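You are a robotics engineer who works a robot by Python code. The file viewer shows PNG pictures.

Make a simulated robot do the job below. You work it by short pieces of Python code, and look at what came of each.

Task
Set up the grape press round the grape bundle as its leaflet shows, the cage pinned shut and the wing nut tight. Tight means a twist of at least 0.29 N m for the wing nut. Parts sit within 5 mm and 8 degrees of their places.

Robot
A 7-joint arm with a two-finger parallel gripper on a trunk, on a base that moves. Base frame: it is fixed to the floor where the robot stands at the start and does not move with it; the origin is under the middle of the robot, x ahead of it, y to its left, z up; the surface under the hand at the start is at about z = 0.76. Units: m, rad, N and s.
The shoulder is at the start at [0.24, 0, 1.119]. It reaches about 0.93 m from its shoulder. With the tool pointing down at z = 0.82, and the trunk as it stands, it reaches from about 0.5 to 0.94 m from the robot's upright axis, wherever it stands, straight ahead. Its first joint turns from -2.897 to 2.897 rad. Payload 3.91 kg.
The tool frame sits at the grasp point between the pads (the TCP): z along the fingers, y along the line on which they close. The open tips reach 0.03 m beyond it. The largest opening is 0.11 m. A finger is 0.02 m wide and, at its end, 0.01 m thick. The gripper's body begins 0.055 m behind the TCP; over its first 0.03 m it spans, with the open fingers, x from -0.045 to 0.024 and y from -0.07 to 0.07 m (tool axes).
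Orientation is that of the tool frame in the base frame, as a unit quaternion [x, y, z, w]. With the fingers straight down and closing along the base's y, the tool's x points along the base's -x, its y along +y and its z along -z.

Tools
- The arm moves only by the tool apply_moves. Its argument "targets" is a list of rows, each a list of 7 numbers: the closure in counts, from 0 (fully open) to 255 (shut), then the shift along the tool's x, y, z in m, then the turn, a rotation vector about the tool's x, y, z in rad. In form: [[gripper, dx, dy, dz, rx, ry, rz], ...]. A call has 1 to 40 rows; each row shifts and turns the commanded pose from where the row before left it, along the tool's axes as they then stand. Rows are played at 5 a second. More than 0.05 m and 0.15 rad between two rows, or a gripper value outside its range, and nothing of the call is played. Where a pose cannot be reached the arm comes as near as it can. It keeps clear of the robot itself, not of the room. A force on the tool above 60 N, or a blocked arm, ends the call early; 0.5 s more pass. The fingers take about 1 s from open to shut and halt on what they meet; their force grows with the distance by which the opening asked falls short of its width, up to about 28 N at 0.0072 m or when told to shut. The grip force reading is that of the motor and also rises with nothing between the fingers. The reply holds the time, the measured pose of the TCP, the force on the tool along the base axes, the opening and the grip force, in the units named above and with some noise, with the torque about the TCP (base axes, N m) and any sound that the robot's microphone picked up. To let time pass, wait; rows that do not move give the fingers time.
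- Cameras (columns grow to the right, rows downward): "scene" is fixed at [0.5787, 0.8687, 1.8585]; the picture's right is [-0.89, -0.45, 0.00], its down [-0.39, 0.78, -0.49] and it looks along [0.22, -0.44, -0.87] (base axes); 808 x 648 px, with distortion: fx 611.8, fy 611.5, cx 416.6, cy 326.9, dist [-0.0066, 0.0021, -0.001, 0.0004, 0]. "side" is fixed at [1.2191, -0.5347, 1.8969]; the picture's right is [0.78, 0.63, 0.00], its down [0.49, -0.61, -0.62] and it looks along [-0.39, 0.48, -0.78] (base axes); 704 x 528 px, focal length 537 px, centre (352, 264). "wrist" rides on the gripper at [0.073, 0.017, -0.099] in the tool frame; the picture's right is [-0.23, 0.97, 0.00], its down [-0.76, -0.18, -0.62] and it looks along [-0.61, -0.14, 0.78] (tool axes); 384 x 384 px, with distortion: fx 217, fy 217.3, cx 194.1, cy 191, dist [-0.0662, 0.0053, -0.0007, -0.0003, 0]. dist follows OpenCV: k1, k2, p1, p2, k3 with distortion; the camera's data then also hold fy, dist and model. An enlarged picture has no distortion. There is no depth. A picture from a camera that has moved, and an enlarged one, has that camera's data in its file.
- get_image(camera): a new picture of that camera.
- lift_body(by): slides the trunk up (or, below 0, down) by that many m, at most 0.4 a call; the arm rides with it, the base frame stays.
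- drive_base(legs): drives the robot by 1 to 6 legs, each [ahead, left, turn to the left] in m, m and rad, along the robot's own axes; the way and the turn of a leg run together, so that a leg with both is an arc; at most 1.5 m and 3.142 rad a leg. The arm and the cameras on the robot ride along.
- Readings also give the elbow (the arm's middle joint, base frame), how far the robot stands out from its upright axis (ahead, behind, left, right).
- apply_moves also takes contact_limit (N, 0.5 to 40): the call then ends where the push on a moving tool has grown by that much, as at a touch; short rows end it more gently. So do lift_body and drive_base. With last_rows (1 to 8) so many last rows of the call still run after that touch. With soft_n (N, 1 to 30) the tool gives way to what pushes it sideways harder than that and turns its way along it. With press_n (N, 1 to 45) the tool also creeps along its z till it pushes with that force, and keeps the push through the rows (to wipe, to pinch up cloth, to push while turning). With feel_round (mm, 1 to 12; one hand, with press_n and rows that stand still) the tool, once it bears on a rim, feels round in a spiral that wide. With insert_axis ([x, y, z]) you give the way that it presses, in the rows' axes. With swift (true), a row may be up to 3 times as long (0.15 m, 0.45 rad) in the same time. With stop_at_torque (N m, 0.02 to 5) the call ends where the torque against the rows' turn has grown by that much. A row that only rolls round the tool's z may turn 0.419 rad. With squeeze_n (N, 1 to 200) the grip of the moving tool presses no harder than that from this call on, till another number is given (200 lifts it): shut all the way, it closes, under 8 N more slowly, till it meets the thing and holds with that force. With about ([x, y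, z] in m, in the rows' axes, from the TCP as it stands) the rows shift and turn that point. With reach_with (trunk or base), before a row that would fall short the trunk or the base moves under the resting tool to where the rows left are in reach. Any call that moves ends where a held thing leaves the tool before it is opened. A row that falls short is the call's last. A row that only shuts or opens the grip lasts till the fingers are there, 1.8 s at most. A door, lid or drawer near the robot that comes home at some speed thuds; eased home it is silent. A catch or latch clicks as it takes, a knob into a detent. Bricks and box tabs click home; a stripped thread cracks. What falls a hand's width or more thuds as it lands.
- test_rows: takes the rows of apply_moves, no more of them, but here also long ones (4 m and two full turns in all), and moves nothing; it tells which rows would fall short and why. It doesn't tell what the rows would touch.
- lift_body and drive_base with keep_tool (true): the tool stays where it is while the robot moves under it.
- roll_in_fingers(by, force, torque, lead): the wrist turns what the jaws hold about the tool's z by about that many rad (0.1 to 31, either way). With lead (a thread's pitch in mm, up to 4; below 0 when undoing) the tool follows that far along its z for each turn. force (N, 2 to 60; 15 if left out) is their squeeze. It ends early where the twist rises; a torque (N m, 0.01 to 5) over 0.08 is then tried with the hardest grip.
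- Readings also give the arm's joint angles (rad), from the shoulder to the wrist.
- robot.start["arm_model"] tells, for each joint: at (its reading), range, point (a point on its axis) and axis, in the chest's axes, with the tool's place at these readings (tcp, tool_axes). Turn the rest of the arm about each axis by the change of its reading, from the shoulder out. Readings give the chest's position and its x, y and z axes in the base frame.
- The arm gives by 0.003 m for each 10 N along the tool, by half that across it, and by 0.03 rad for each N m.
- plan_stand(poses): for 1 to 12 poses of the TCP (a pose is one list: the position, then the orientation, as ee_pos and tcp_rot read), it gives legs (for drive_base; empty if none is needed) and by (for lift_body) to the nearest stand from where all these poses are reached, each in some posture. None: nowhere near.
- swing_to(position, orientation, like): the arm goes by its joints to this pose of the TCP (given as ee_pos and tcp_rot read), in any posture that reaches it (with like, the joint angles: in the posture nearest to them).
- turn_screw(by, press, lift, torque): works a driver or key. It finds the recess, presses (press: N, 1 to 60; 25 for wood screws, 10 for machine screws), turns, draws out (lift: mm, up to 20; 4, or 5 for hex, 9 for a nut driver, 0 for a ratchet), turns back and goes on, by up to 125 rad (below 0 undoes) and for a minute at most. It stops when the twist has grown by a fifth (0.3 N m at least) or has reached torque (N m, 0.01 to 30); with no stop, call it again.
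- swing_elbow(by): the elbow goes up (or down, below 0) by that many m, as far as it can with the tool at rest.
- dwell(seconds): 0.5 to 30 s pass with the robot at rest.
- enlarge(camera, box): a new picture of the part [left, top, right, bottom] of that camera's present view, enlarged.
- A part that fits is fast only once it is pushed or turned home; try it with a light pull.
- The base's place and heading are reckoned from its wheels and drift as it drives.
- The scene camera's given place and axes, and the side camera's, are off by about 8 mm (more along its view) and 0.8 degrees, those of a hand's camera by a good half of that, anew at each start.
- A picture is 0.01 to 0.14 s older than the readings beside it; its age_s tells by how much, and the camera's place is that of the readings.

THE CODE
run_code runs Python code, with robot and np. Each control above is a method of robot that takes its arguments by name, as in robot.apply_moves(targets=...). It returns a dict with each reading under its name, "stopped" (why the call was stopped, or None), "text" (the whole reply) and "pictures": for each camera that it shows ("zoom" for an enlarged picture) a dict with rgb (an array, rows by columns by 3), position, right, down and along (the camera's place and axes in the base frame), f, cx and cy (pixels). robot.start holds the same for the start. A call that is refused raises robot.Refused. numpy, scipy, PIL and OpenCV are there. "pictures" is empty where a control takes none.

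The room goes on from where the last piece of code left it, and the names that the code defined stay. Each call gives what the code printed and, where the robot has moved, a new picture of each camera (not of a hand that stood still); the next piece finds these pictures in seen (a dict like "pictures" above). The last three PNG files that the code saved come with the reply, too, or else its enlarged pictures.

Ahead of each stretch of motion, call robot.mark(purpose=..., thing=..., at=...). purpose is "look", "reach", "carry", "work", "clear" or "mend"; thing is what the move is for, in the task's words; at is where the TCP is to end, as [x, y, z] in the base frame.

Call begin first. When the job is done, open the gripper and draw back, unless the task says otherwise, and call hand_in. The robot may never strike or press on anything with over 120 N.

Request:
begin()

```text
The code runs in /workdir/runs/start0.
time_s: 0.0
ee_pos: [0.6186, -0.172, 1.1539]
tcp_rot: [0.0, 1.0, 0.0, 0.0]
wrist_force: [-0.6, 0.6, 0.0]
wrist_torque: [-0.03, 0.02, 0.0]
gripper_width: 0.1102
grasp_force: 0.2
joint angles: [1.428, 1.859, -1.126, 1.881, -1.141, 1.881, -2.553]
elbow: [0.3187, -0.3309, 1.233]
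trunk travel left (down, up): [-0.634, 0.049]
robot x, y, heading: [-0.0021, 0.0012, 0.002]
stands out: [0.67, 0.34, 0.34, 0.405]
chest position: [0.1391, 0.0004, 1.1189]
chest axes: [[1.0, 0.0, 0.0], [0.0, 1.0, 0.0], [0.0, 0.0, 1.0]]
at 0 s; pictures: scene, wrist, side
```

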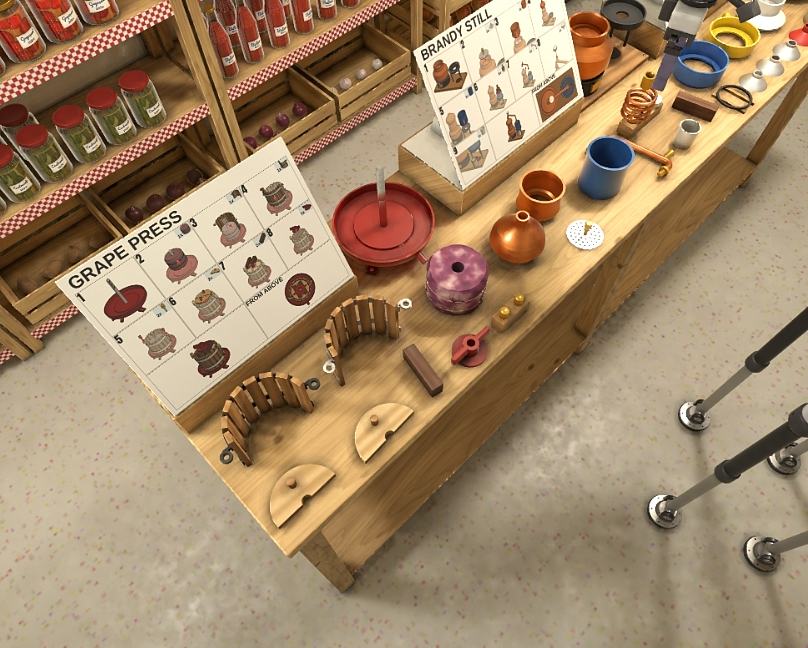

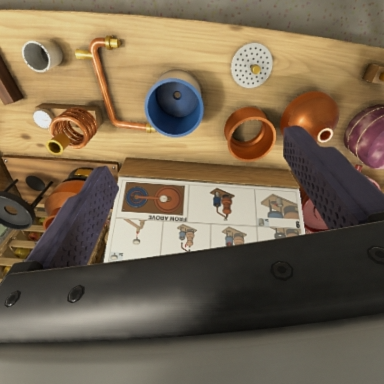

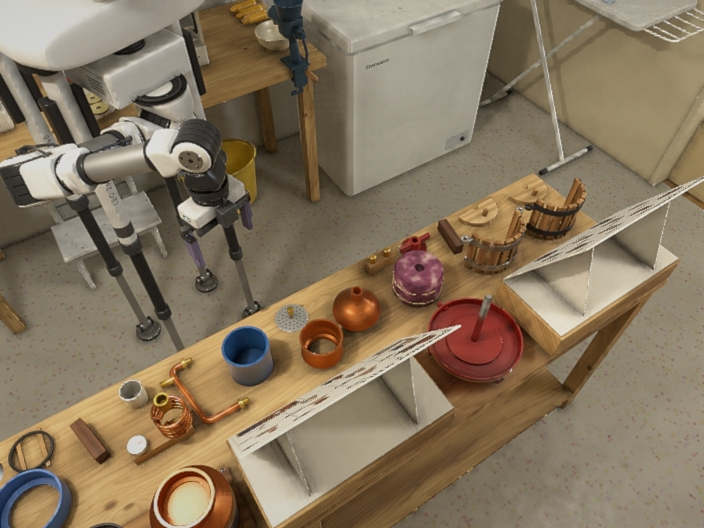

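```python
from PIL import Image
import os
print(robot.start.keys())
print(robot.start['arm_model'])
def sv(r,name):
    p=r['pictures']['zoom']
    Image.fromarray(p['rgb']).save(name)
    return p
r=robot.enlarge(camera='scene',box=[50,130,370,420]); z1=sv(r,'leaf.png')
print({k:v for k,v in z1.items() if k!='rgb'}, z1['rgb'].shape)
print(r['text'])
```

```text
dict_keys(['stopped', 'text', 'time_s', 'ee_pos', 'tcp_rot', 'wrist_force', 'wrist_torque', 'gripper_width', 'grasp_force', 'joint angles', 'elbow', 'trunk travel left (down, up)', 'robot x, y, heading', 'stands out', 'chest position', 'chest axes', 'pictures', 'arm_model'])
{'at': [1.42716, 1.8586, -1.12556, 1.88181, -1.14127, 1.88146, -2.55307], 'range': [[-2.86234, 2.86234], [-1.15192, 2.16421], [-2.56563, 2.56563], [0.03491, 2.56563], [-2.86234, 2.86234], [-2.00713, 2.00713], [-3.00197, 3.00197]], 'point': [[0.1, 0.0, 0.1], [0.1, 0.0, 0.0], [0.1148, -0.1025, 0.0307], [0.1803, -0.3328, 0.1167], [0.2856, -0.3011, 0.166], [0.4794, -0.1717, 0.241], [0.4794, -0.1717, 0.171]], 'axis': [[0.0, 0.0, -1.0], [-0.9897, -0.1431, 0.0], [0.1372, -0.949, 0.2838], [-0.463, 0.1918, 0.8654], [0.7917, 0.5286, 0.3063], [-0.5553, 0.8317, -0.0002], [0.0007, 0.0002, -1.0]], 'slides': [False, False, False, False, False, False, False], 'tcp': [0.4795, -0.1716, 0.036], 'tool_axes': [[-1.0, -0.0002, -0.0007], [-0.0002, 1.0, 0.0002], [0.0007, 0.0002, -1.0]]}
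{'position': array([0.5787, 0.8687, 1.8585]), 'right': array([-0.8946, -0.4468,  0.    ]), 'down': array([-0.3883,  0.7776, -0.4945]), 'along': array([ 0.221 , -0.4424, -0.8692]), 'f': 1362.5, 'cx': 865.4, 'cy': 439.0, 'age_s': 0.102} (648, 808, 3)
2.23 times; it has an f, cx and cy of its own
at 0 s; pictures: leaf.png
```

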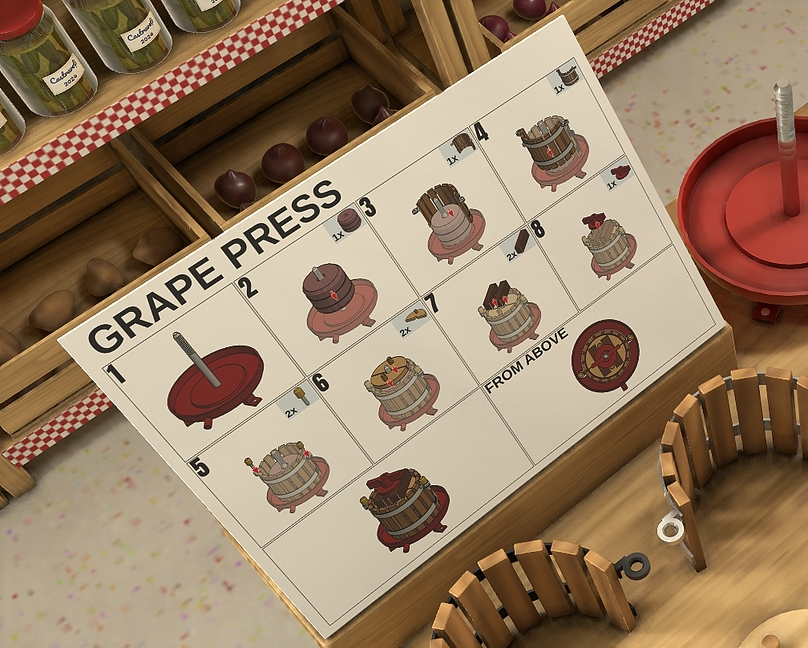

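```python
import cv2
# stitch zoomed tiles onto rectified leaflet
def K(p): return np.array([[p['f'],0,p['cx']],[0,p['f'],p['cy']],[0,0,1.]])
corn=np.array([[58,339],[563,15],[729,326],[329,637]],float)
W,H=2400,1600
Hl=cv2.getPerspectiveTransform(np.float32([[0,0],[W,0],[W,H],[0,H]]),np.float32(corn))
Kz=K(z1)
acc=np.zeros((H,W,3));wt=np.zeros((H,W))
for cx in range(110,351,60):
  for cy in range(170,391,50):
    r=robot.enlarge(camera='scene',box=[cx-67,cy-54,cx+67,cy+54]); p=r['pictures']['zoom']
    M=K(p)@np.linalg.inv(Kz)@Hl
    im=cv2.warpPerspective(p['rgb'],M,(W,H),flags=cv2.WARP_INVERSE_MAP|cv2.INTER_CUBIC)
    m=np.zeros(p['rgb'].shape[:2],np.float32); m[4:-4,4:-4]=1
    m=cv2.warpPerspective(m,M,(W,H),flags=cv2.WARP_INVERSE_MAP)
    acc+=im*m[...,None]; wt+=m
leaf=(acc/np.maximum(wt,1e-6)[...,None]).clip(0,255).astype(np.uint8)
Image.fromarray(leaf[150:1150,:1250]).save('l1.png')
Image.fromarray(leaf[150:1150,1150:]).save('l2.png')
Image.fromarray(leaf[1050:,:]).save('l3.png')
```

```text
at 0 s; pictures: l1.png, l2.png
```

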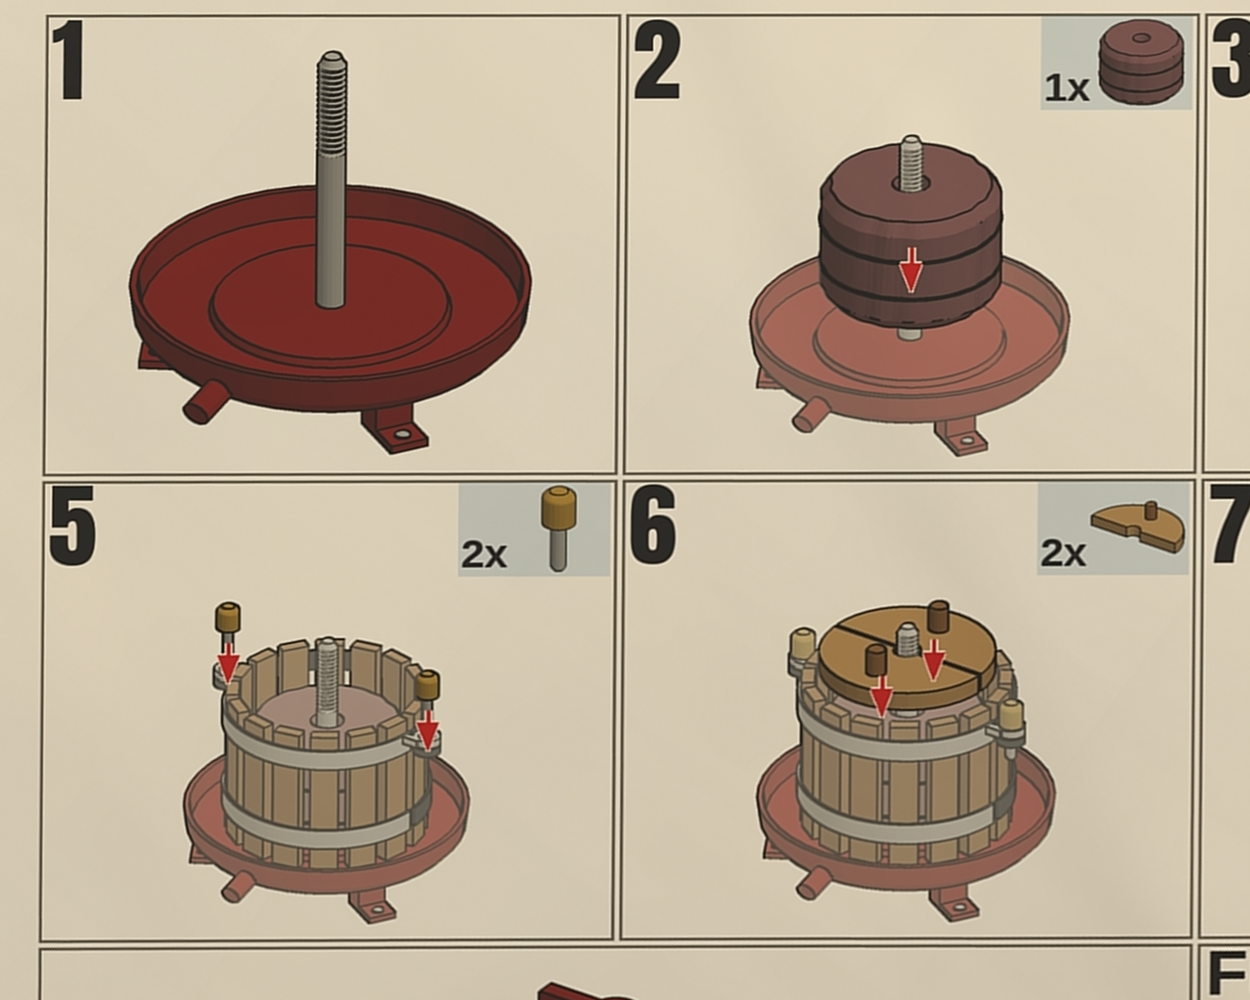

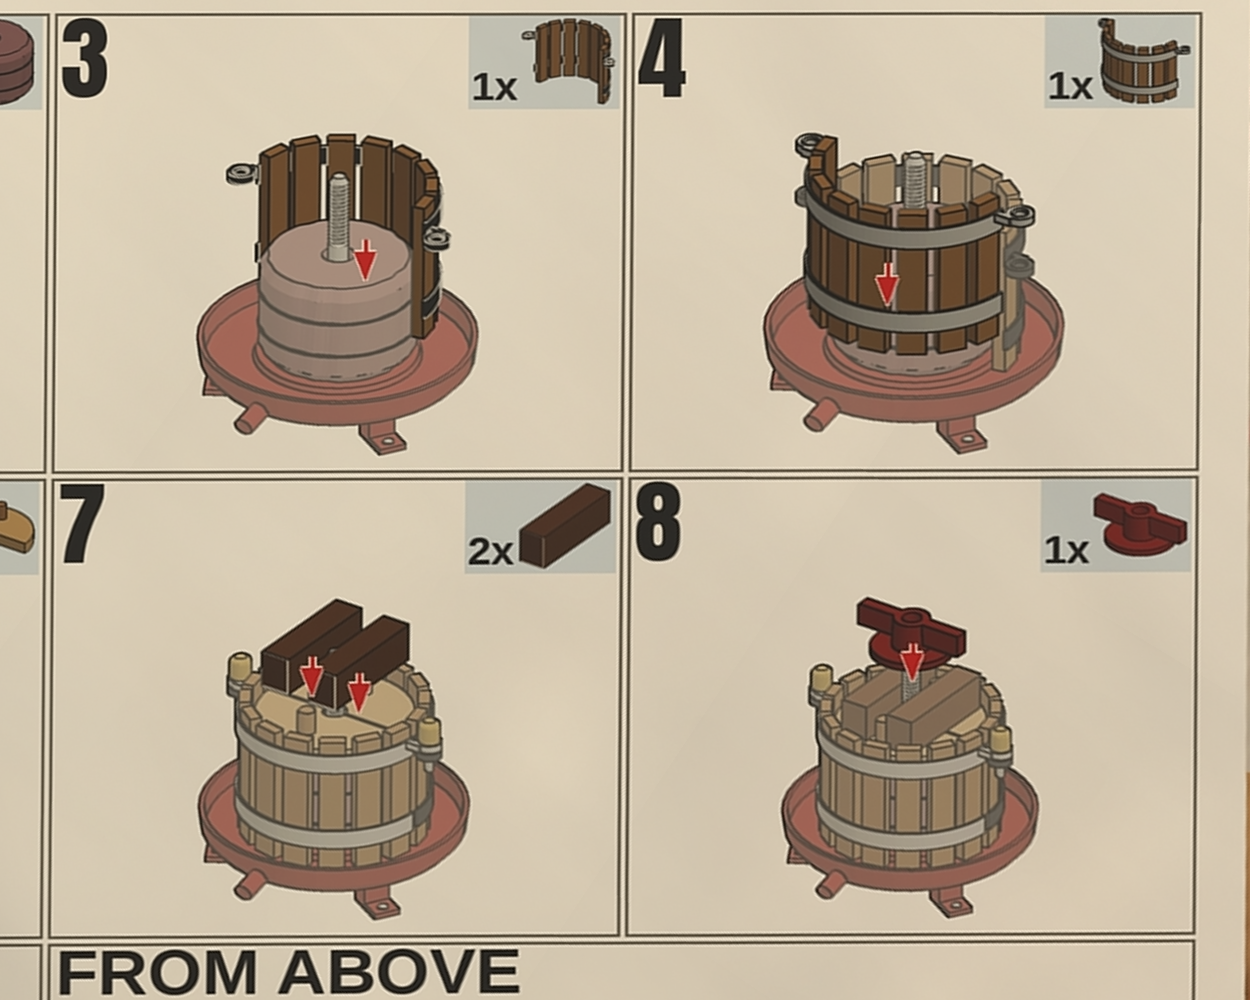

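```python
Image.fromarray(leaf[1080:1580,350:950]).resize((1200,1000),Image.LANCZOS).save('l3.png')
Image.fromarray(leaf[1080:1580,1600:2200]).resize((1200,1000),Image.LANCZOS).save('l4.png')
r=robot.enlarge(camera='scene',box=[200,250,560,540]); z2=sv(r,'parts.png')
```

```text
at 0 s; pictures: l3.png, l4.png, parts.png
```

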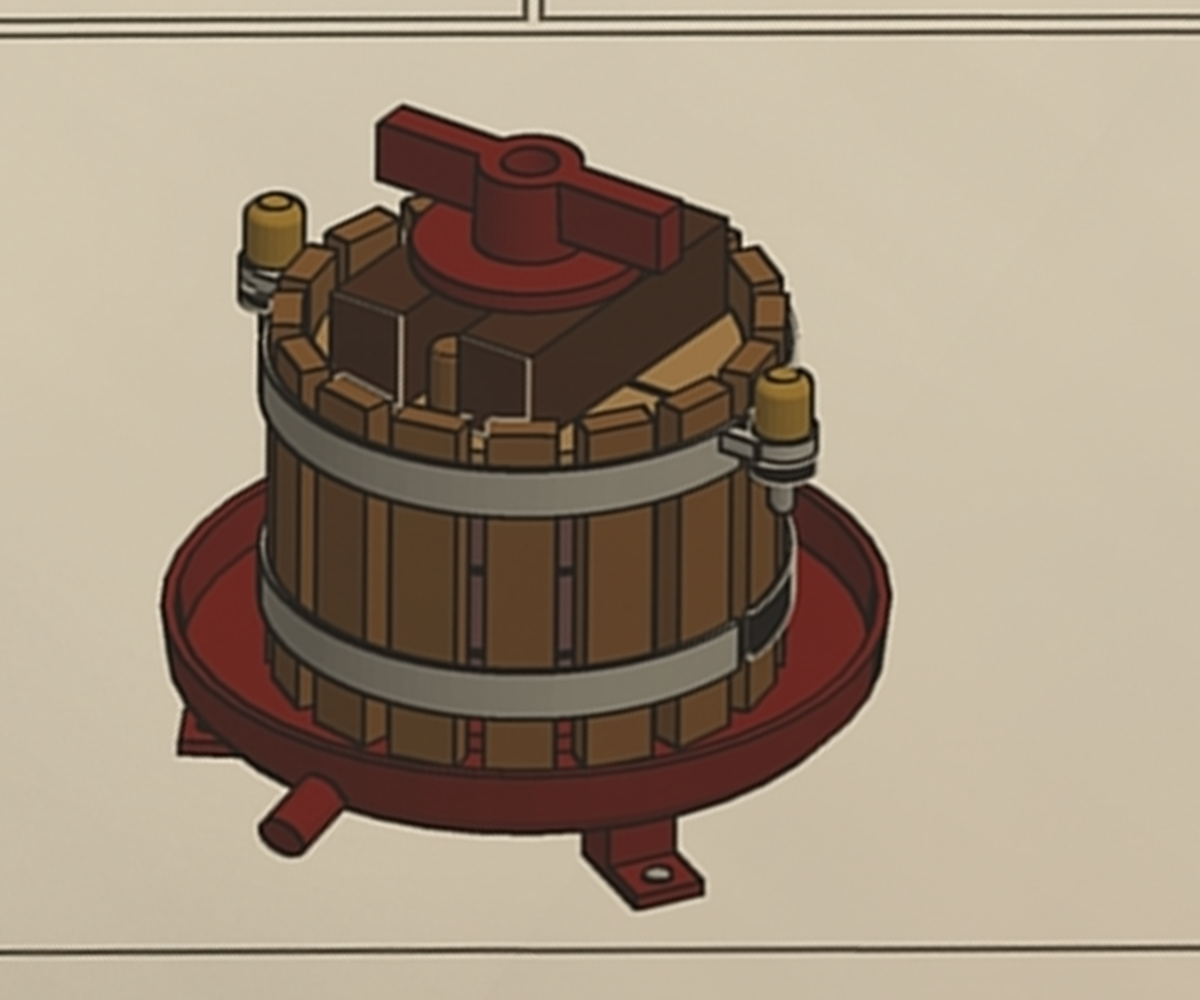

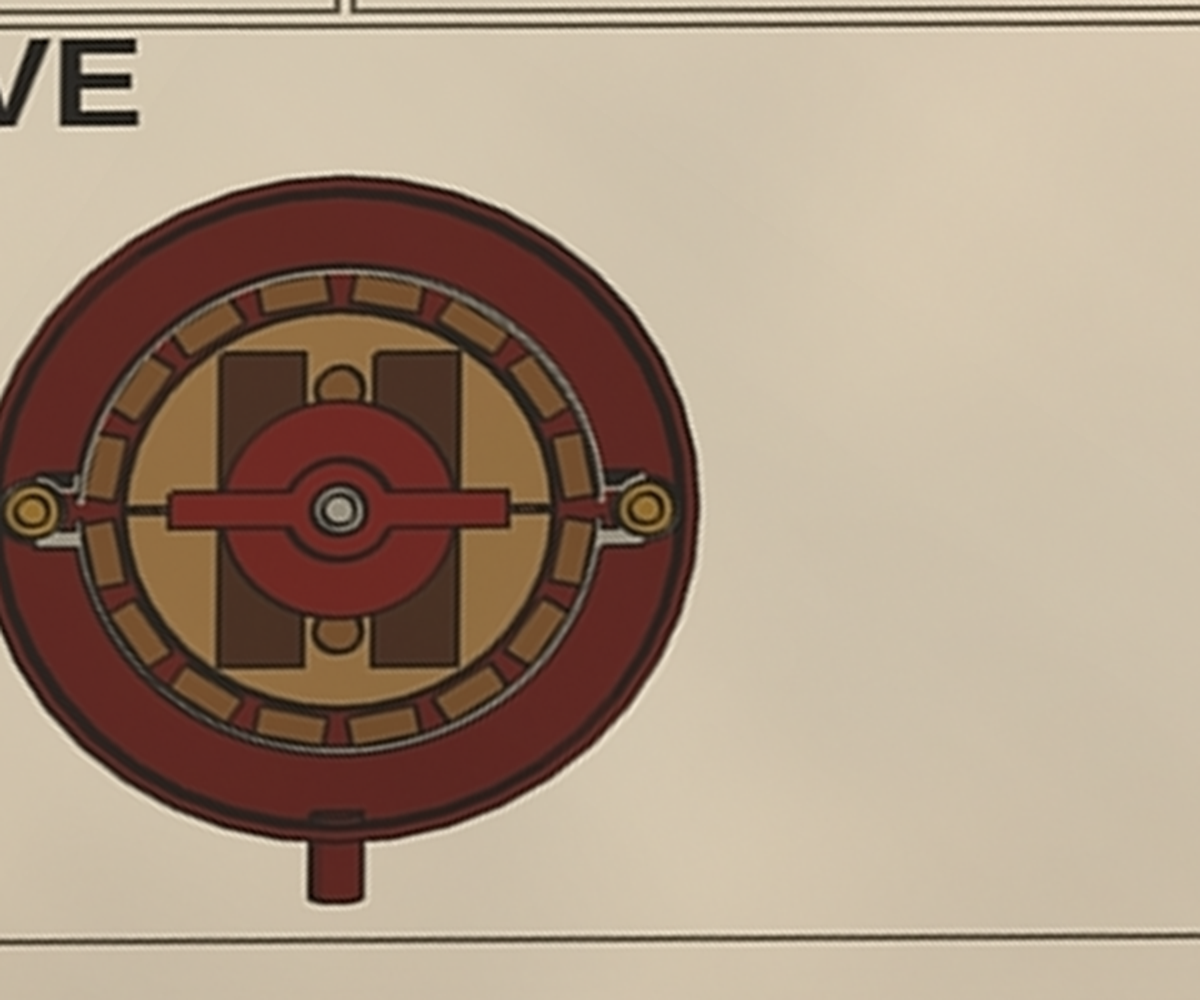

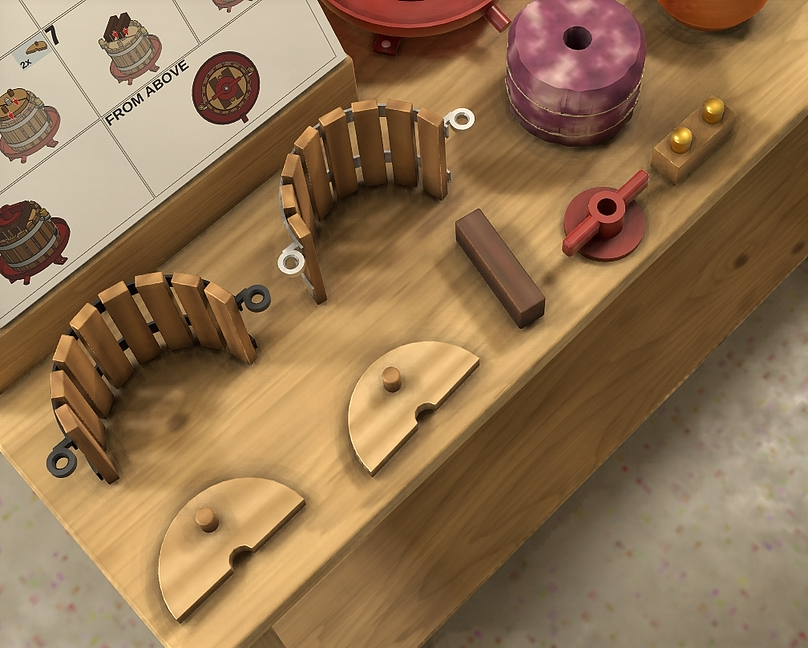

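```python
r=robot.enlarge(camera='scene',box=[590,10,808,190]); z3=sv(r,'a.png')
r=robot.enlarge(camera='scene',box=[390,0,620,190]); z4=sv(r,'b.png')
r=robot.enlarge(camera='side',box=[0,330,264,528]); z5=sv(r,'c.png')
```

```text
at 0 s; pictures: a.png, b.png, c.png
```

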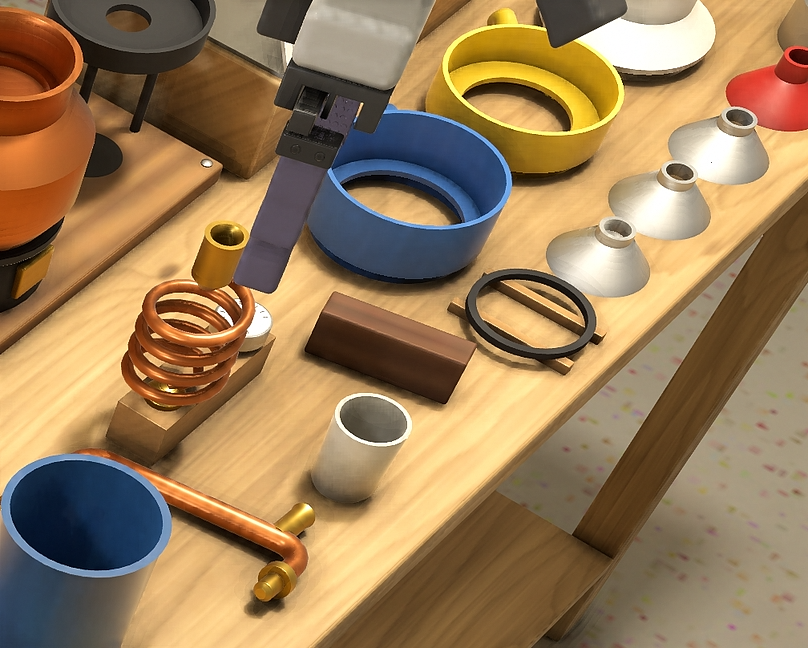

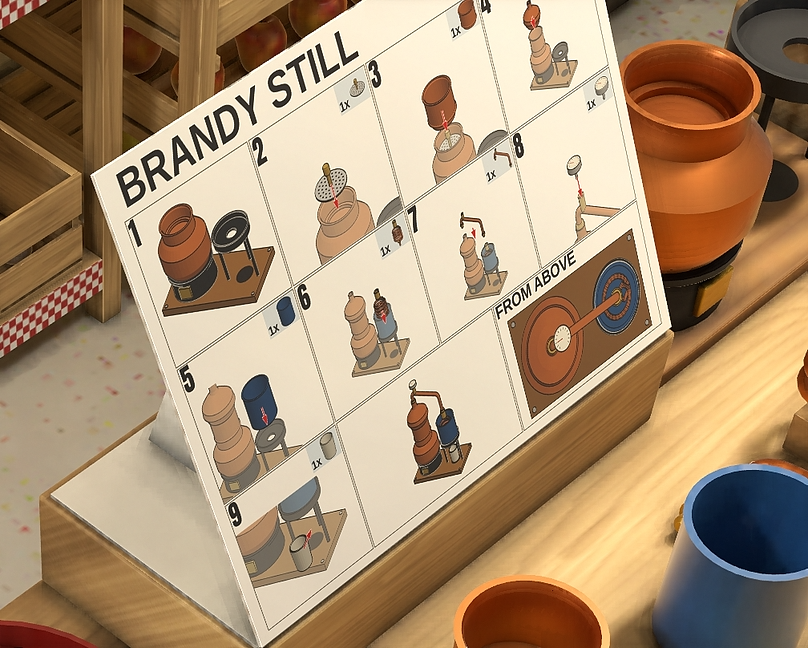

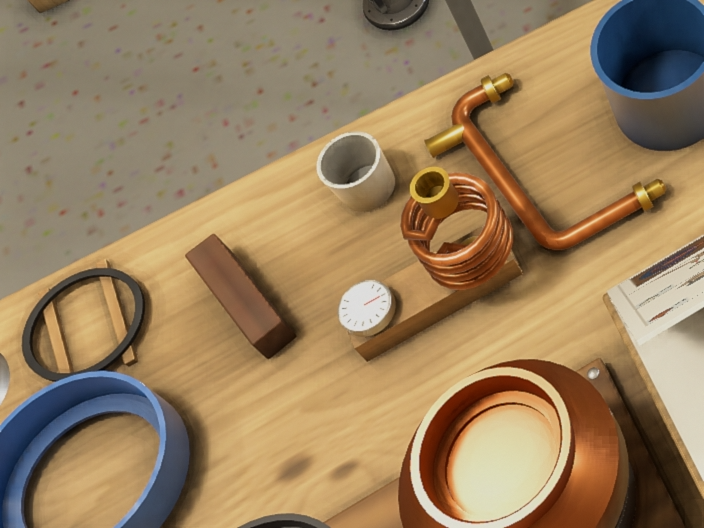

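```python
r=robot.enlarge(camera='scene',box=[315,155,495,300]); z6=sv(r,'d.png')
r=robot.enlarge(camera='side',box=[390,270,550,390]); z7=sv(r,'e.png')
r=robot.enlarge(camera='side',box=[350,160,600,320]); z8=sv(r,'f.png')
```

```text
at 0 s; pictures: d.png, e.png, f.png
```

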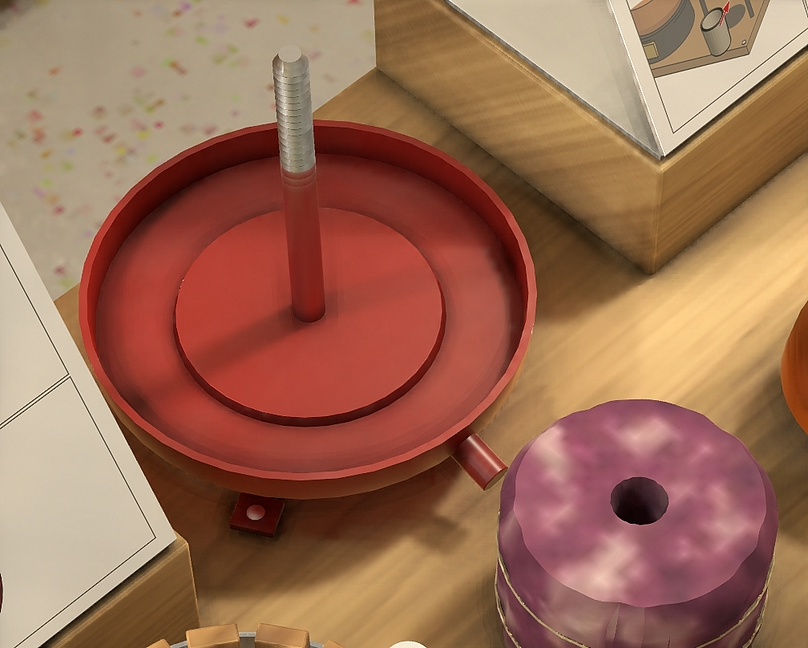

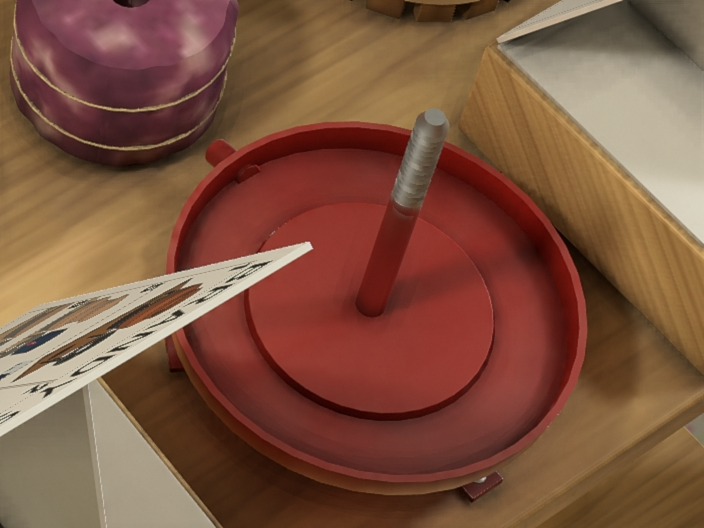

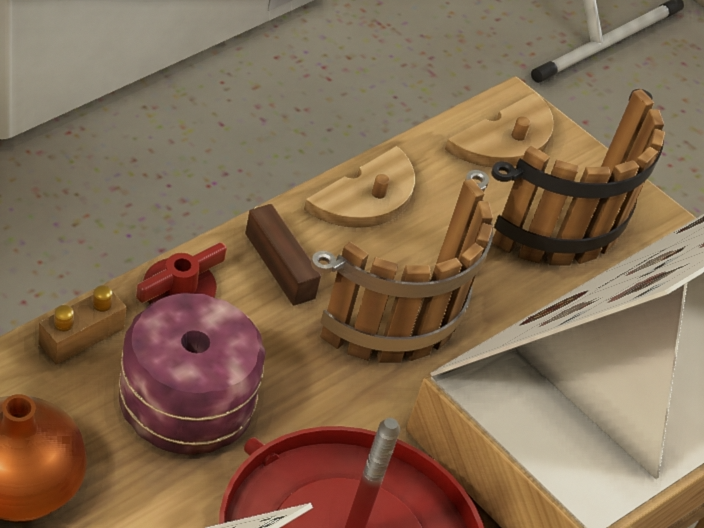

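```python
from scipy.spatial.transform import Rotation as Rot
from scipy.optimize import least_squares
np.set_printoptions(precision=4,suppress=True,linewidth=150)
def Rm(p): return np.array([p['right'],p['down'],p['along']],float).T
def ray(p,u,v):
    if 'dist' in p and p['dist'] is not None:
        Kk=np.array([[p['f'],0,p['cx']],[0,p.get('fy',p['f']),p['cy']],[0,0,1.]])
        x,y=cv2.undistortPoints(np.array([[[u,v]]],float),Kk,np.array(p['dist'],float))[0,0]
    else: x,y=(u-p['cx'])/p['f'],(v-p['cy'])/p['f']
    d=Rm(p)@np.array([x,y,1.]); return np.array(p['position'],float),d/np.linalg.norm(d)
def tri(*rs):
    A=np.zeros((3,3));b=np.zeros(3)
    for o,d in rs:
        M=np.eye(3)-np.outer(d,d);A+=M;b+=M@o
    X=np.linalg.solve(A,b)
    return X,[round(float(np.linalg.norm(np.cross(X-o,d))),4) for o,d in rs]
def onz(r,z):
    o,d=r; return o+d*(z-o[2])/d[2]
pts={'spindle top':((z6,290,53),(z7,434,117)),
'spindle foot':((z6,309,309),(z7,370,305)),
'spout':((z6,496,478),(z7,213,148)),
'bundle hole':((z6,639.5,500.5),(z8,195.5,341)),
'nut':((z2,607,206),(z8,183,264.5)),
'pin1':((z2,681,137),(z8,102,294)),
'pin2':((z2,713,107),(z8,64,313)),
'knob1':((z2,391,375),(z8,382,179)),
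'knob2':((z2,205,516),(z8,522,121)),
'eyeS1':((z2,461,119),(z8,324,259)),
'eyeS2':((z2,291,262),(z8,477,179)),
'eyeB1':((z2,256,297),(z8,503,170)),
'tablecorner':((robot.start['pictures']['scene'],288,555),(z8,516,77)),
'blk2a':((z3,334,291),(z5,254,345)),
'blk2b':((z3,477,345),(z5,186,254)),
'cup':((z3,373,419),(z5,349,159)),
}
for k,(a,b) in pts.items(): print(k,*tri(ray(*a),ray(*b)))
print({c:{k:v for k,v in p.items() if k!='rgb'} for c,p in robot.start['pictures'].items()})
```

```text
spindle top [1.0293 0.14   0.9849] [0.0058, 0.0058]
spindle foot [1.0293 0.1404 0.8125] [0.0061, 0.0061]
spout [0.9065 0.1817 0.7993] [0.0053, 0.0053]
bundle hole [0.8264 0.2037 0.8592] [0.0062, 0.0062]
nut [0.7418 0.3163 0.7999] [0.0058, 0.0058]
pin1 [0.7091 0.2291 0.8121] [0.0057, 0.0057]
pin2 [0.6955 0.1877 0.8132] [0.0061, 0.0061]
knob1 [0.8346 0.5385 0.799 ] [0.0032, 0.0032]
knob2 [0.9071 0.7055 0.799 ] [0.0012, 0.0012]
eyeS1 [0.8726 0.3373 0.8818] [0.0045, 0.0045]
eyeS2 [0.9321 0.5153 0.8798] [0.003, 0.003]
eyeB1 [0.9437 0.5508 0.8711] [0.0024, 0.0024]
tablecorner [0.8568 0.8098 0.759 ] [0.0026, 0.0026]
blk2a [ 0.5673 -0.5794  0.7987] [0.0127, 0.0127]
blk2b [ 0.4632 -0.5708  0.7974] [0.012, 0.012]
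cup [ 0.511  -0.4406  0.8186] [0.0112, 0.0112]
{'scene': {'position': array([0.5787, 0.8687, 1.8585]), 'right': array([-0.8946, -0.4468,  0.    ]), 'down': array([-0.3883,  0.7776, -0.4945]), 'along': array([ 0.221 , -0.4424, -0.8692]), 'f': 611.8, 'cx': 416.6, 'cy': 326.9, 'fy': 611.5, 'dist': array([-0.0066,  0.0021, -0.001 ,  0.0004,  0.    ]), 'model': 'radial', 'age_s': 0.102}, 'wrist': {'position': array([ 0.5468, -0.1545,  1.2536]), 'right': array([ 0.228 ,  0.9737, -0.    ]), 'down': array([ 0.7602, -0.1781,  0.6248]), 'along': array([ 0.6082, -0.1425, -0.7808]), 'f': 217.0, 'cx': 194.1, 'cy': 191.0, 'fy': 217.3, 'dist': array([-0.0662,  0.0053, -0.0007, -0.0003,  0.    ]), 'model': 'radial', 'age_s': 0.106}, 'side': {'position': array([ 1.2191, -0.5347,  1.8969]), 'right': array([0.7767, 0.6299, 0.    ]), 'down': array([ 0.492 , -0.6067, -0.6244]), 'along': array([-0.3933,  0.485 , -0.7811]), 'f': 537.1, 'cx': 352.0, 'cy': 264.0, 'age_s': 0.097}}
at 0 s; pictures: none, as the robot has not moved
```

```python
r=robot.enlarge(camera='side',box=[160,170,293,270]); g1=sv(r,'a.png')
r=robot.enlarge(camera='scene',box=[640,0,775,108]); g2=sv(r,'b.png')
r=robot.enlarge(camera='wrist',box=[0,0,384,384]); g3=sv(r,'c.png')
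print({k:v for k,v in g3.items() if k!='rgb'},g3['rgb'].shape)
```

```text
{'position': array([ 0.5468, -0.1545,  1.2536]), 'right': array([ 0.228 ,  0.9737, -0.    ]), 'down': array([ 0.7602, -0.1781,  0.6248]), 'along': array([ 0.6082, -0.1425, -0.7808]), 'f': 192.6, 'cx': 194.0, 'cy': 190.1, 'age_s': 0.106} (384, 384, 3)
at 0 s; pictures: a.png, b.png, c.png
```

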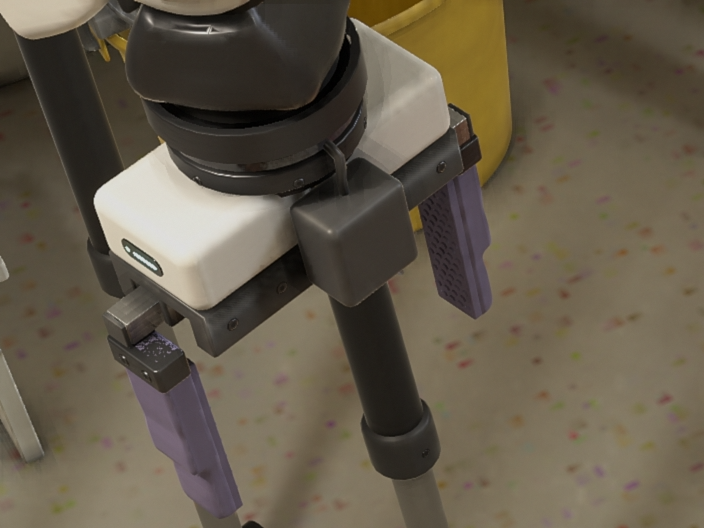

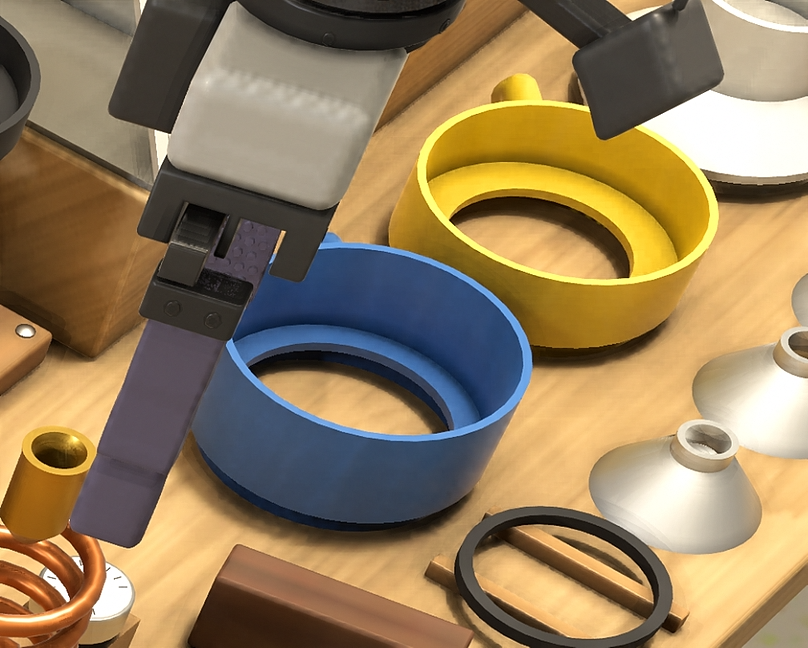

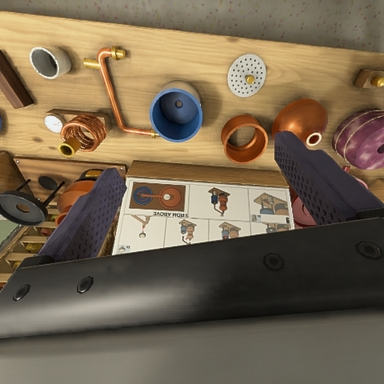

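```python
from PIL import ImageDraw
def proj(p,X):
    X=np.atleast_2d(X); c=(X-np.array(p['position']))@Rm(p)
    x,y=c[:,0]/c[:,2],c[:,1]/c[:,2]
    if p.get('dist') is not None:
        k1,k2,p1,p2,k3=p['dist']; r2=x*x+y*y; k=1+k1*r2+k2*r2*r2
        x,y=x*k+2*p1*x*y+p2*(r2+2*x*x), y*k+p1*(r2+2*y*y)+2*p2*x*y
    return np.c_[p['f']*x+p['cx'],p.get('fy',p['f'])*y+p['cy']]
SZ={'scene':(808,648),'side':(704,528),'wrist':(384,384)}
def zoom(cam,u,v,k=6):
    w,h=SZ[cam]; a,b=w/k/2,h/k/2
    u=min(max(u,a),w-a); v=min(max(v,b),h-b)
    p=robot.enlarge(camera=cam,box=[u-a,v-b,u+a,v+b])['pictures']['zoom']; p['cam']=cam; return p
S0=robot.start
T0=(np.array(S0['ee_pos']),Rot.from_quat(S0['tcp_rot']).as_matrix())
tips=np.array([[sx*0.01,sy*y,0.03] for sy in (1,-1) for y in (0.055,0.065) for sx in (1,-1)])
W=tips@T0[1].T+T0[0]
print(np.c_[W,proj(g1,W),proj(g2,W)])
w1=zoom('wrist',110,185,6); w2=zoom('wrist',295,145,6)
print(np.c_[proj(w1,W),proj(w2,W)])
Image.fromarray(np.hstack([w1['rgb'],w2['rgb']])).resize((1536,768),Image.LANCZOS).save('a.png')
w3=zoom('wrist',96,96,2); w4=zoom('wrist',288,96,2)
Image.fromarray(np.hstack([w3['rgb'],w4['rgb']])).resize((1536,768),Image.LANCZOS).save('b.png')
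```

```text
[[  0.6086  -0.117    1.1239 442.686  303.581   63.017  552.7379]
 [  0.6286  -0.117    1.1239 480.765  328.9862  -2.826  532.3286]
 [  0.6086  -0.107    1.1239 462.3137 288.1064  53.6088 573.3435]
 [  0.6286  -0.107    1.1239 500.3636 313.277  -12.4651 552.7665]
 [  0.6086  -0.227    1.1239 214.1294 483.776  161.6443 336.7263]
 [  0.6286  -0.227    1.1239 252.4455 511.9955  98.2418 318.0344]
 [  0.6086  -0.237    1.1239 192.1279 501.122  170.1908 318.008 ]
 [  0.6286  -0.237    1.1239 230.4571 529.6203 107.0015 299.4613]]
[[1163.0053 -156.5736   72.3879   85.327 ]
 [1162.5702    6.6662   71.9651  243.9704]
 [1260.8219 -177.6631  167.4502   64.8313]
 [1252.1341  -11.0323  159.0071  226.7701]
 [ 210.3525   48.8207 -853.4402  284.9378]
 [ 281.7784  180.7179 -784.0256  413.1211]
 [ 133.5805   65.3729 -928.0505  301.024 ]
 [ 210.1181  194.8785 -853.668   426.883 ]]
at 0 s; pictures: a.png, b.png
```

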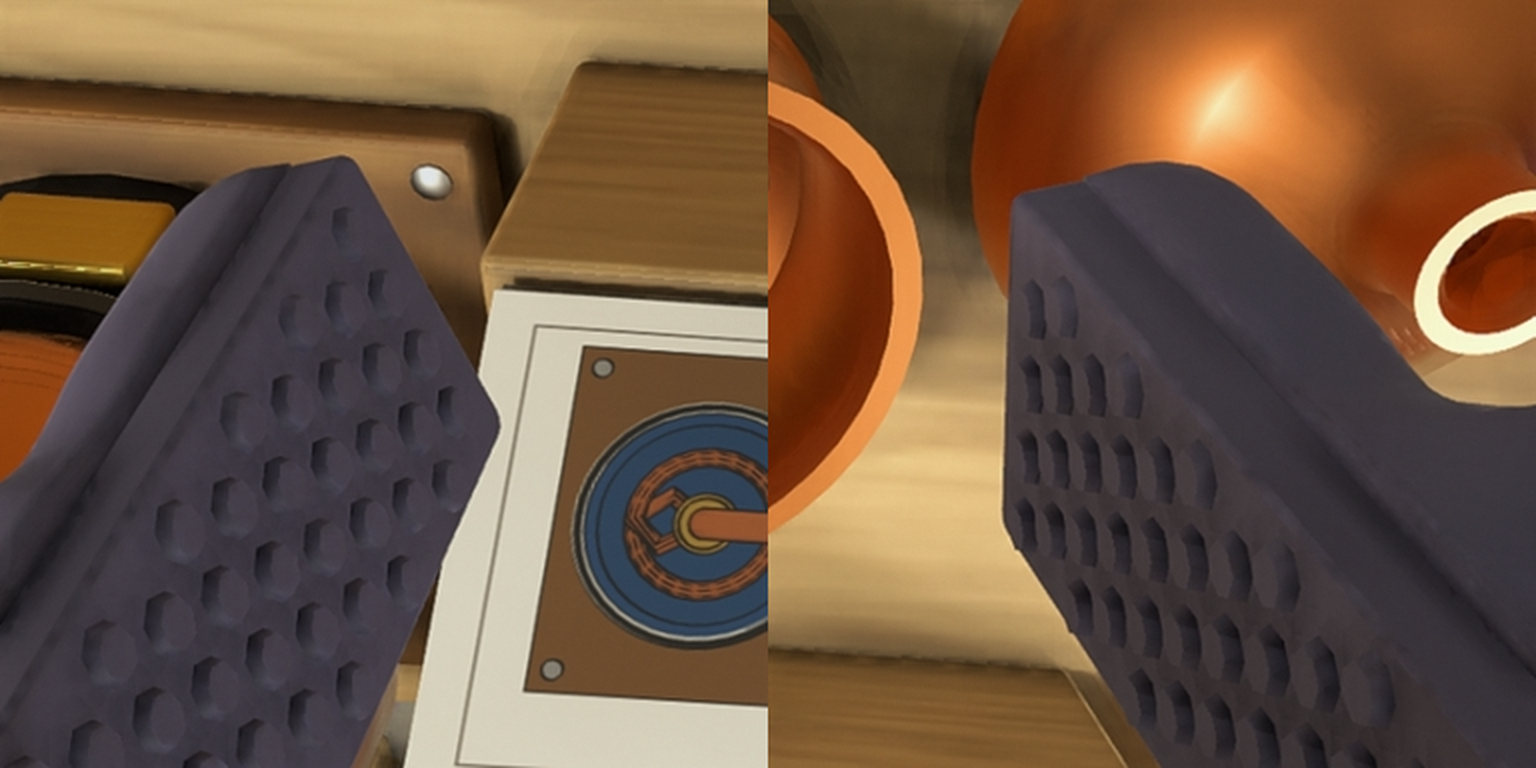

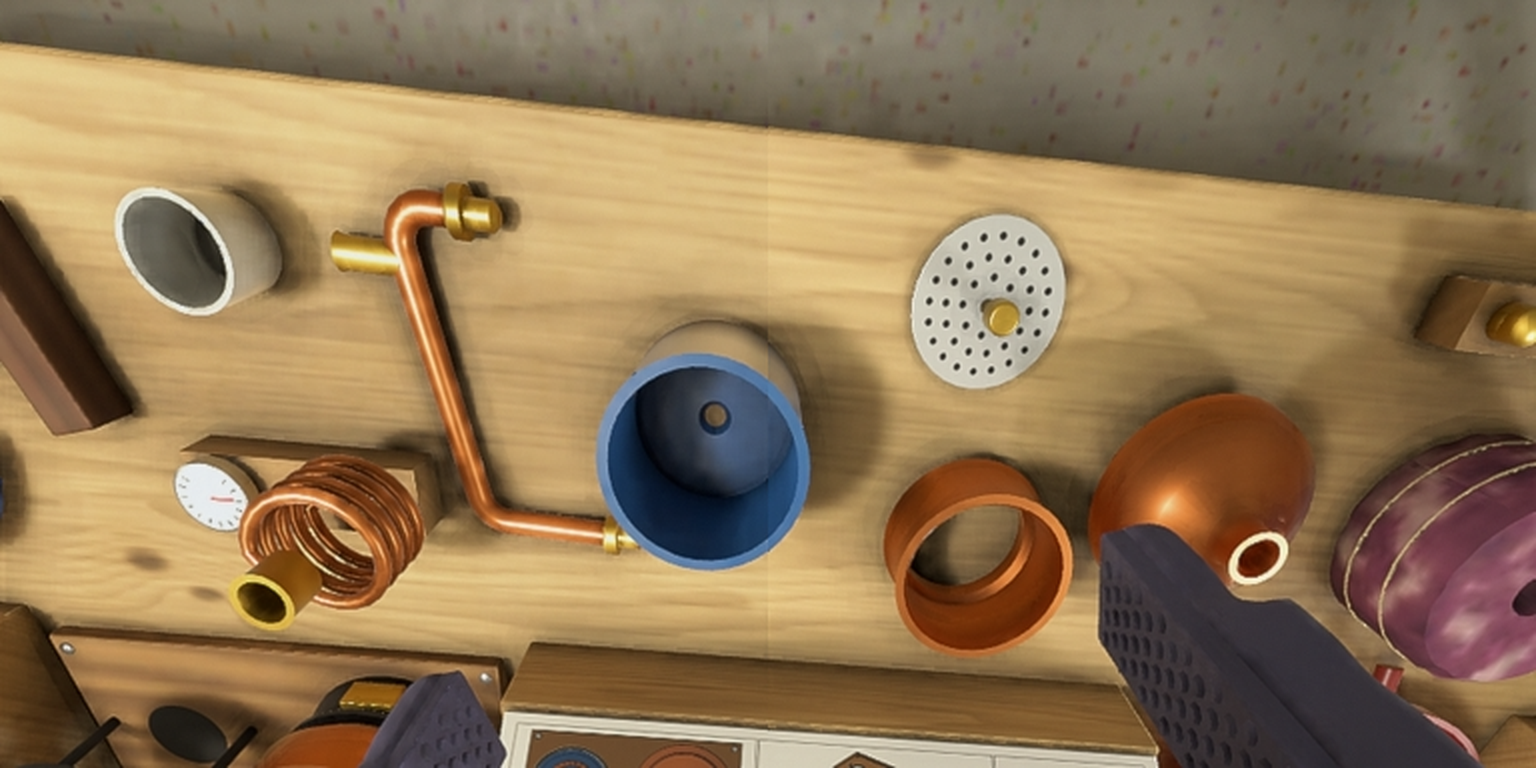

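```python
Z={}
Z['s1']=zoom('scene',545,215,5); Z['d1']=zoom('side',315,325,4.4)
Z['s2']=zoom('scene',655,125,5)
Image.fromarray(Z['s1']['rgb']).save('a.png');Image.fromarray(Z['d1']['rgb']).save('b.png');Image.fromarray(Z['s2']['rgb']).save('c.png')
```

```text
at 0 s; pictures: a.png, b.png, c.png
```

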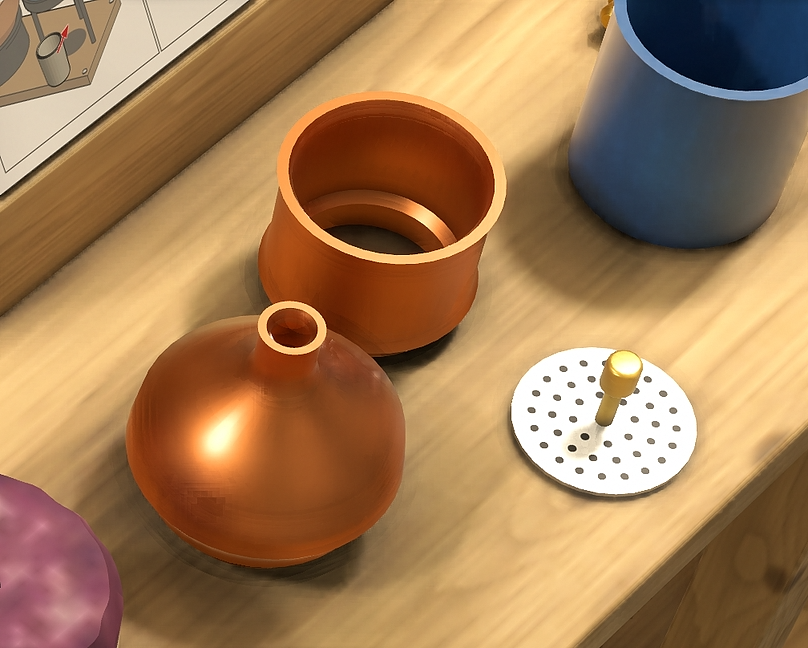

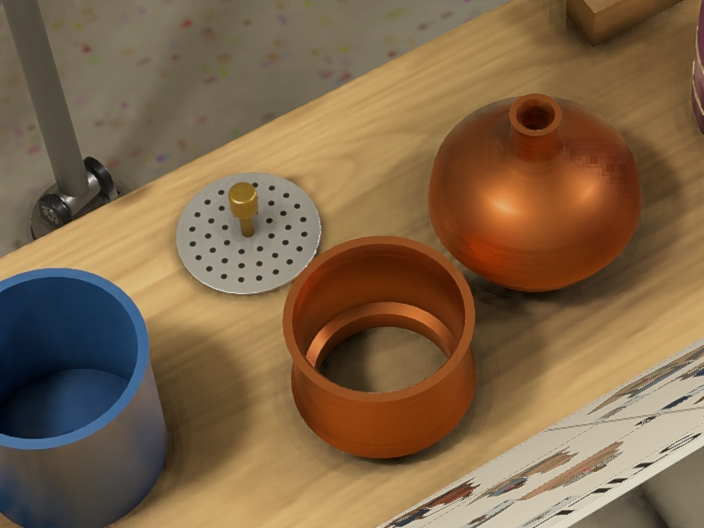

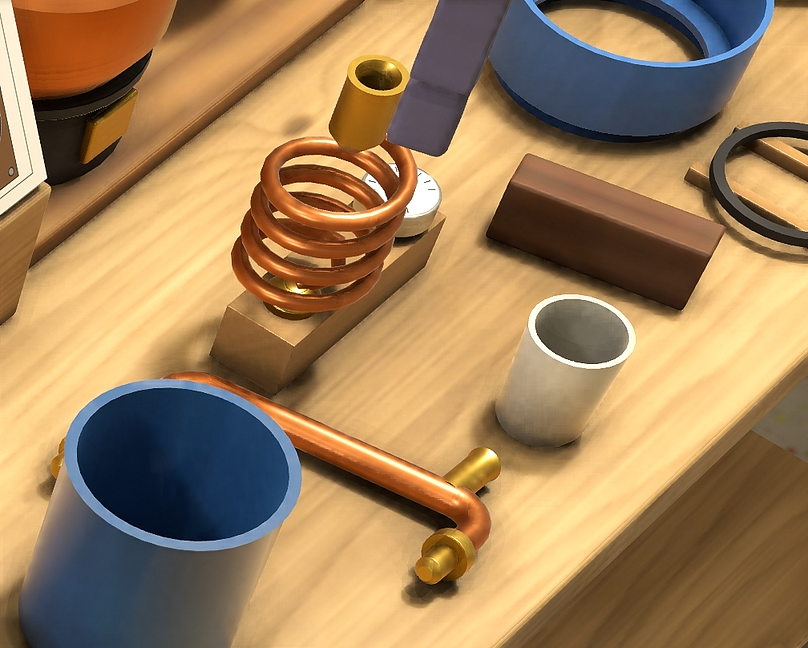

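```python
sc=S0['pictures']['scene']; sd=S0['pictures']['side']
def ortho(p,x0,y0,res,n,z):
    gx,gy=np.meshgrid(x0+(np.arange(n)-n/2)*res,y0+(np.arange(n)-n/2)*res)
    uv=proj(p,np.c_[gx.ravel(),gy.ravel(),np.full(n*n,z)])-0.5
    return cv2.remap(p['rgb'],uv[:,0].reshape(n,n).astype(np.float32),uv[:,1].reshape(n,n).astype(np.float32),cv2.INTER_CUBIC)
a=ortho(sc,0.1,0.4,0.002,700,0); b=ortho(sd,0.1,0.4,0.002,700,0)
Image.fromarray(np.hstack([a,b])).save('a.png')
```

```text
at 0 s; pictures: a.png
```

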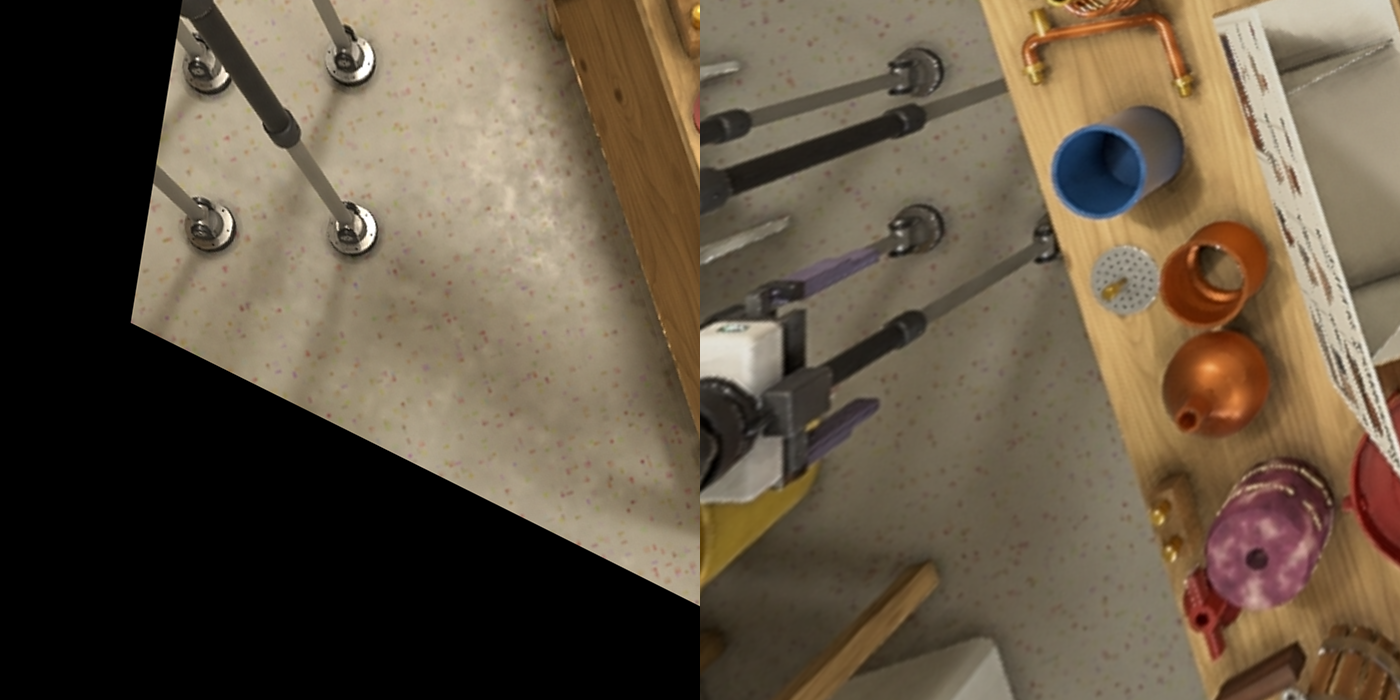

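```python
def zoomat(cam,X,k=6):
    p=robot.get_image(camera=cam)['pictures'][cam] if cam=='wrist' else S0['pictures'][cam]
    u,v=proj(p,X)[0]; return zoom(cam,u,v,k)
def chroma(im):
    lab=cv2.cvtColor(im,cv2.COLOR_RGB2LAB).astype(np.float32)[...,1:]
    return cv2.GaussianBlur(lab,(0,0),1.2)-cv2.GaussianBlur(lab,(0,0),10)
floorobs=[]
for X in [(0.1,0.32),(-0.15,0.33),(0.2,0.55),(0.05,0.5),(0.25,0.66),(-0.05,0.0),(-0.05,0.42)]:
    X3=np.array([*X,0.]); pa=zoomat('scene',X3,5); pb=zoomat('side',X3,5)
    a=chroma(ortho(pa,*X,0.001,130,0)); b=chroma(ortho(pb,*X,0.001,260,0))
    m=cv2.matchTemplate(b,a,cv2.TM_CCOEFF_NORMED); _,mx,_,loc=cv2.minMaxLoc(m)
    d=(np.array(loc)-65)*0.001; print(X,round(mx,2),d)
    if mx>0.45: floorobs.append(((pa,*proj(pa,X3)[0]),(pb,*proj(pb,X3+[*d,0])[0])))
```

```text
(0.1, 0.32) 0.5 [ 0.013 -0.001]
(-0.15, 0.33) 0.66 [ 0.015 -0.005]
(0.2, 0.55) 0.43 [ 0.01  -0.002]
(0.05, 0.5) 0.69 [ 0.012 -0.003]
(0.25, 0.66) 0.2 [ 0.009 -0.002]
(-0.05, 0.0) 0.59 [0.018 0.   ]
(-0.05, 0.42) 0.86 [ 0.013 -0.004]
at 0 s; pictures: 056_zoom.png, 057_zoom.png, 058_zoom.png
```

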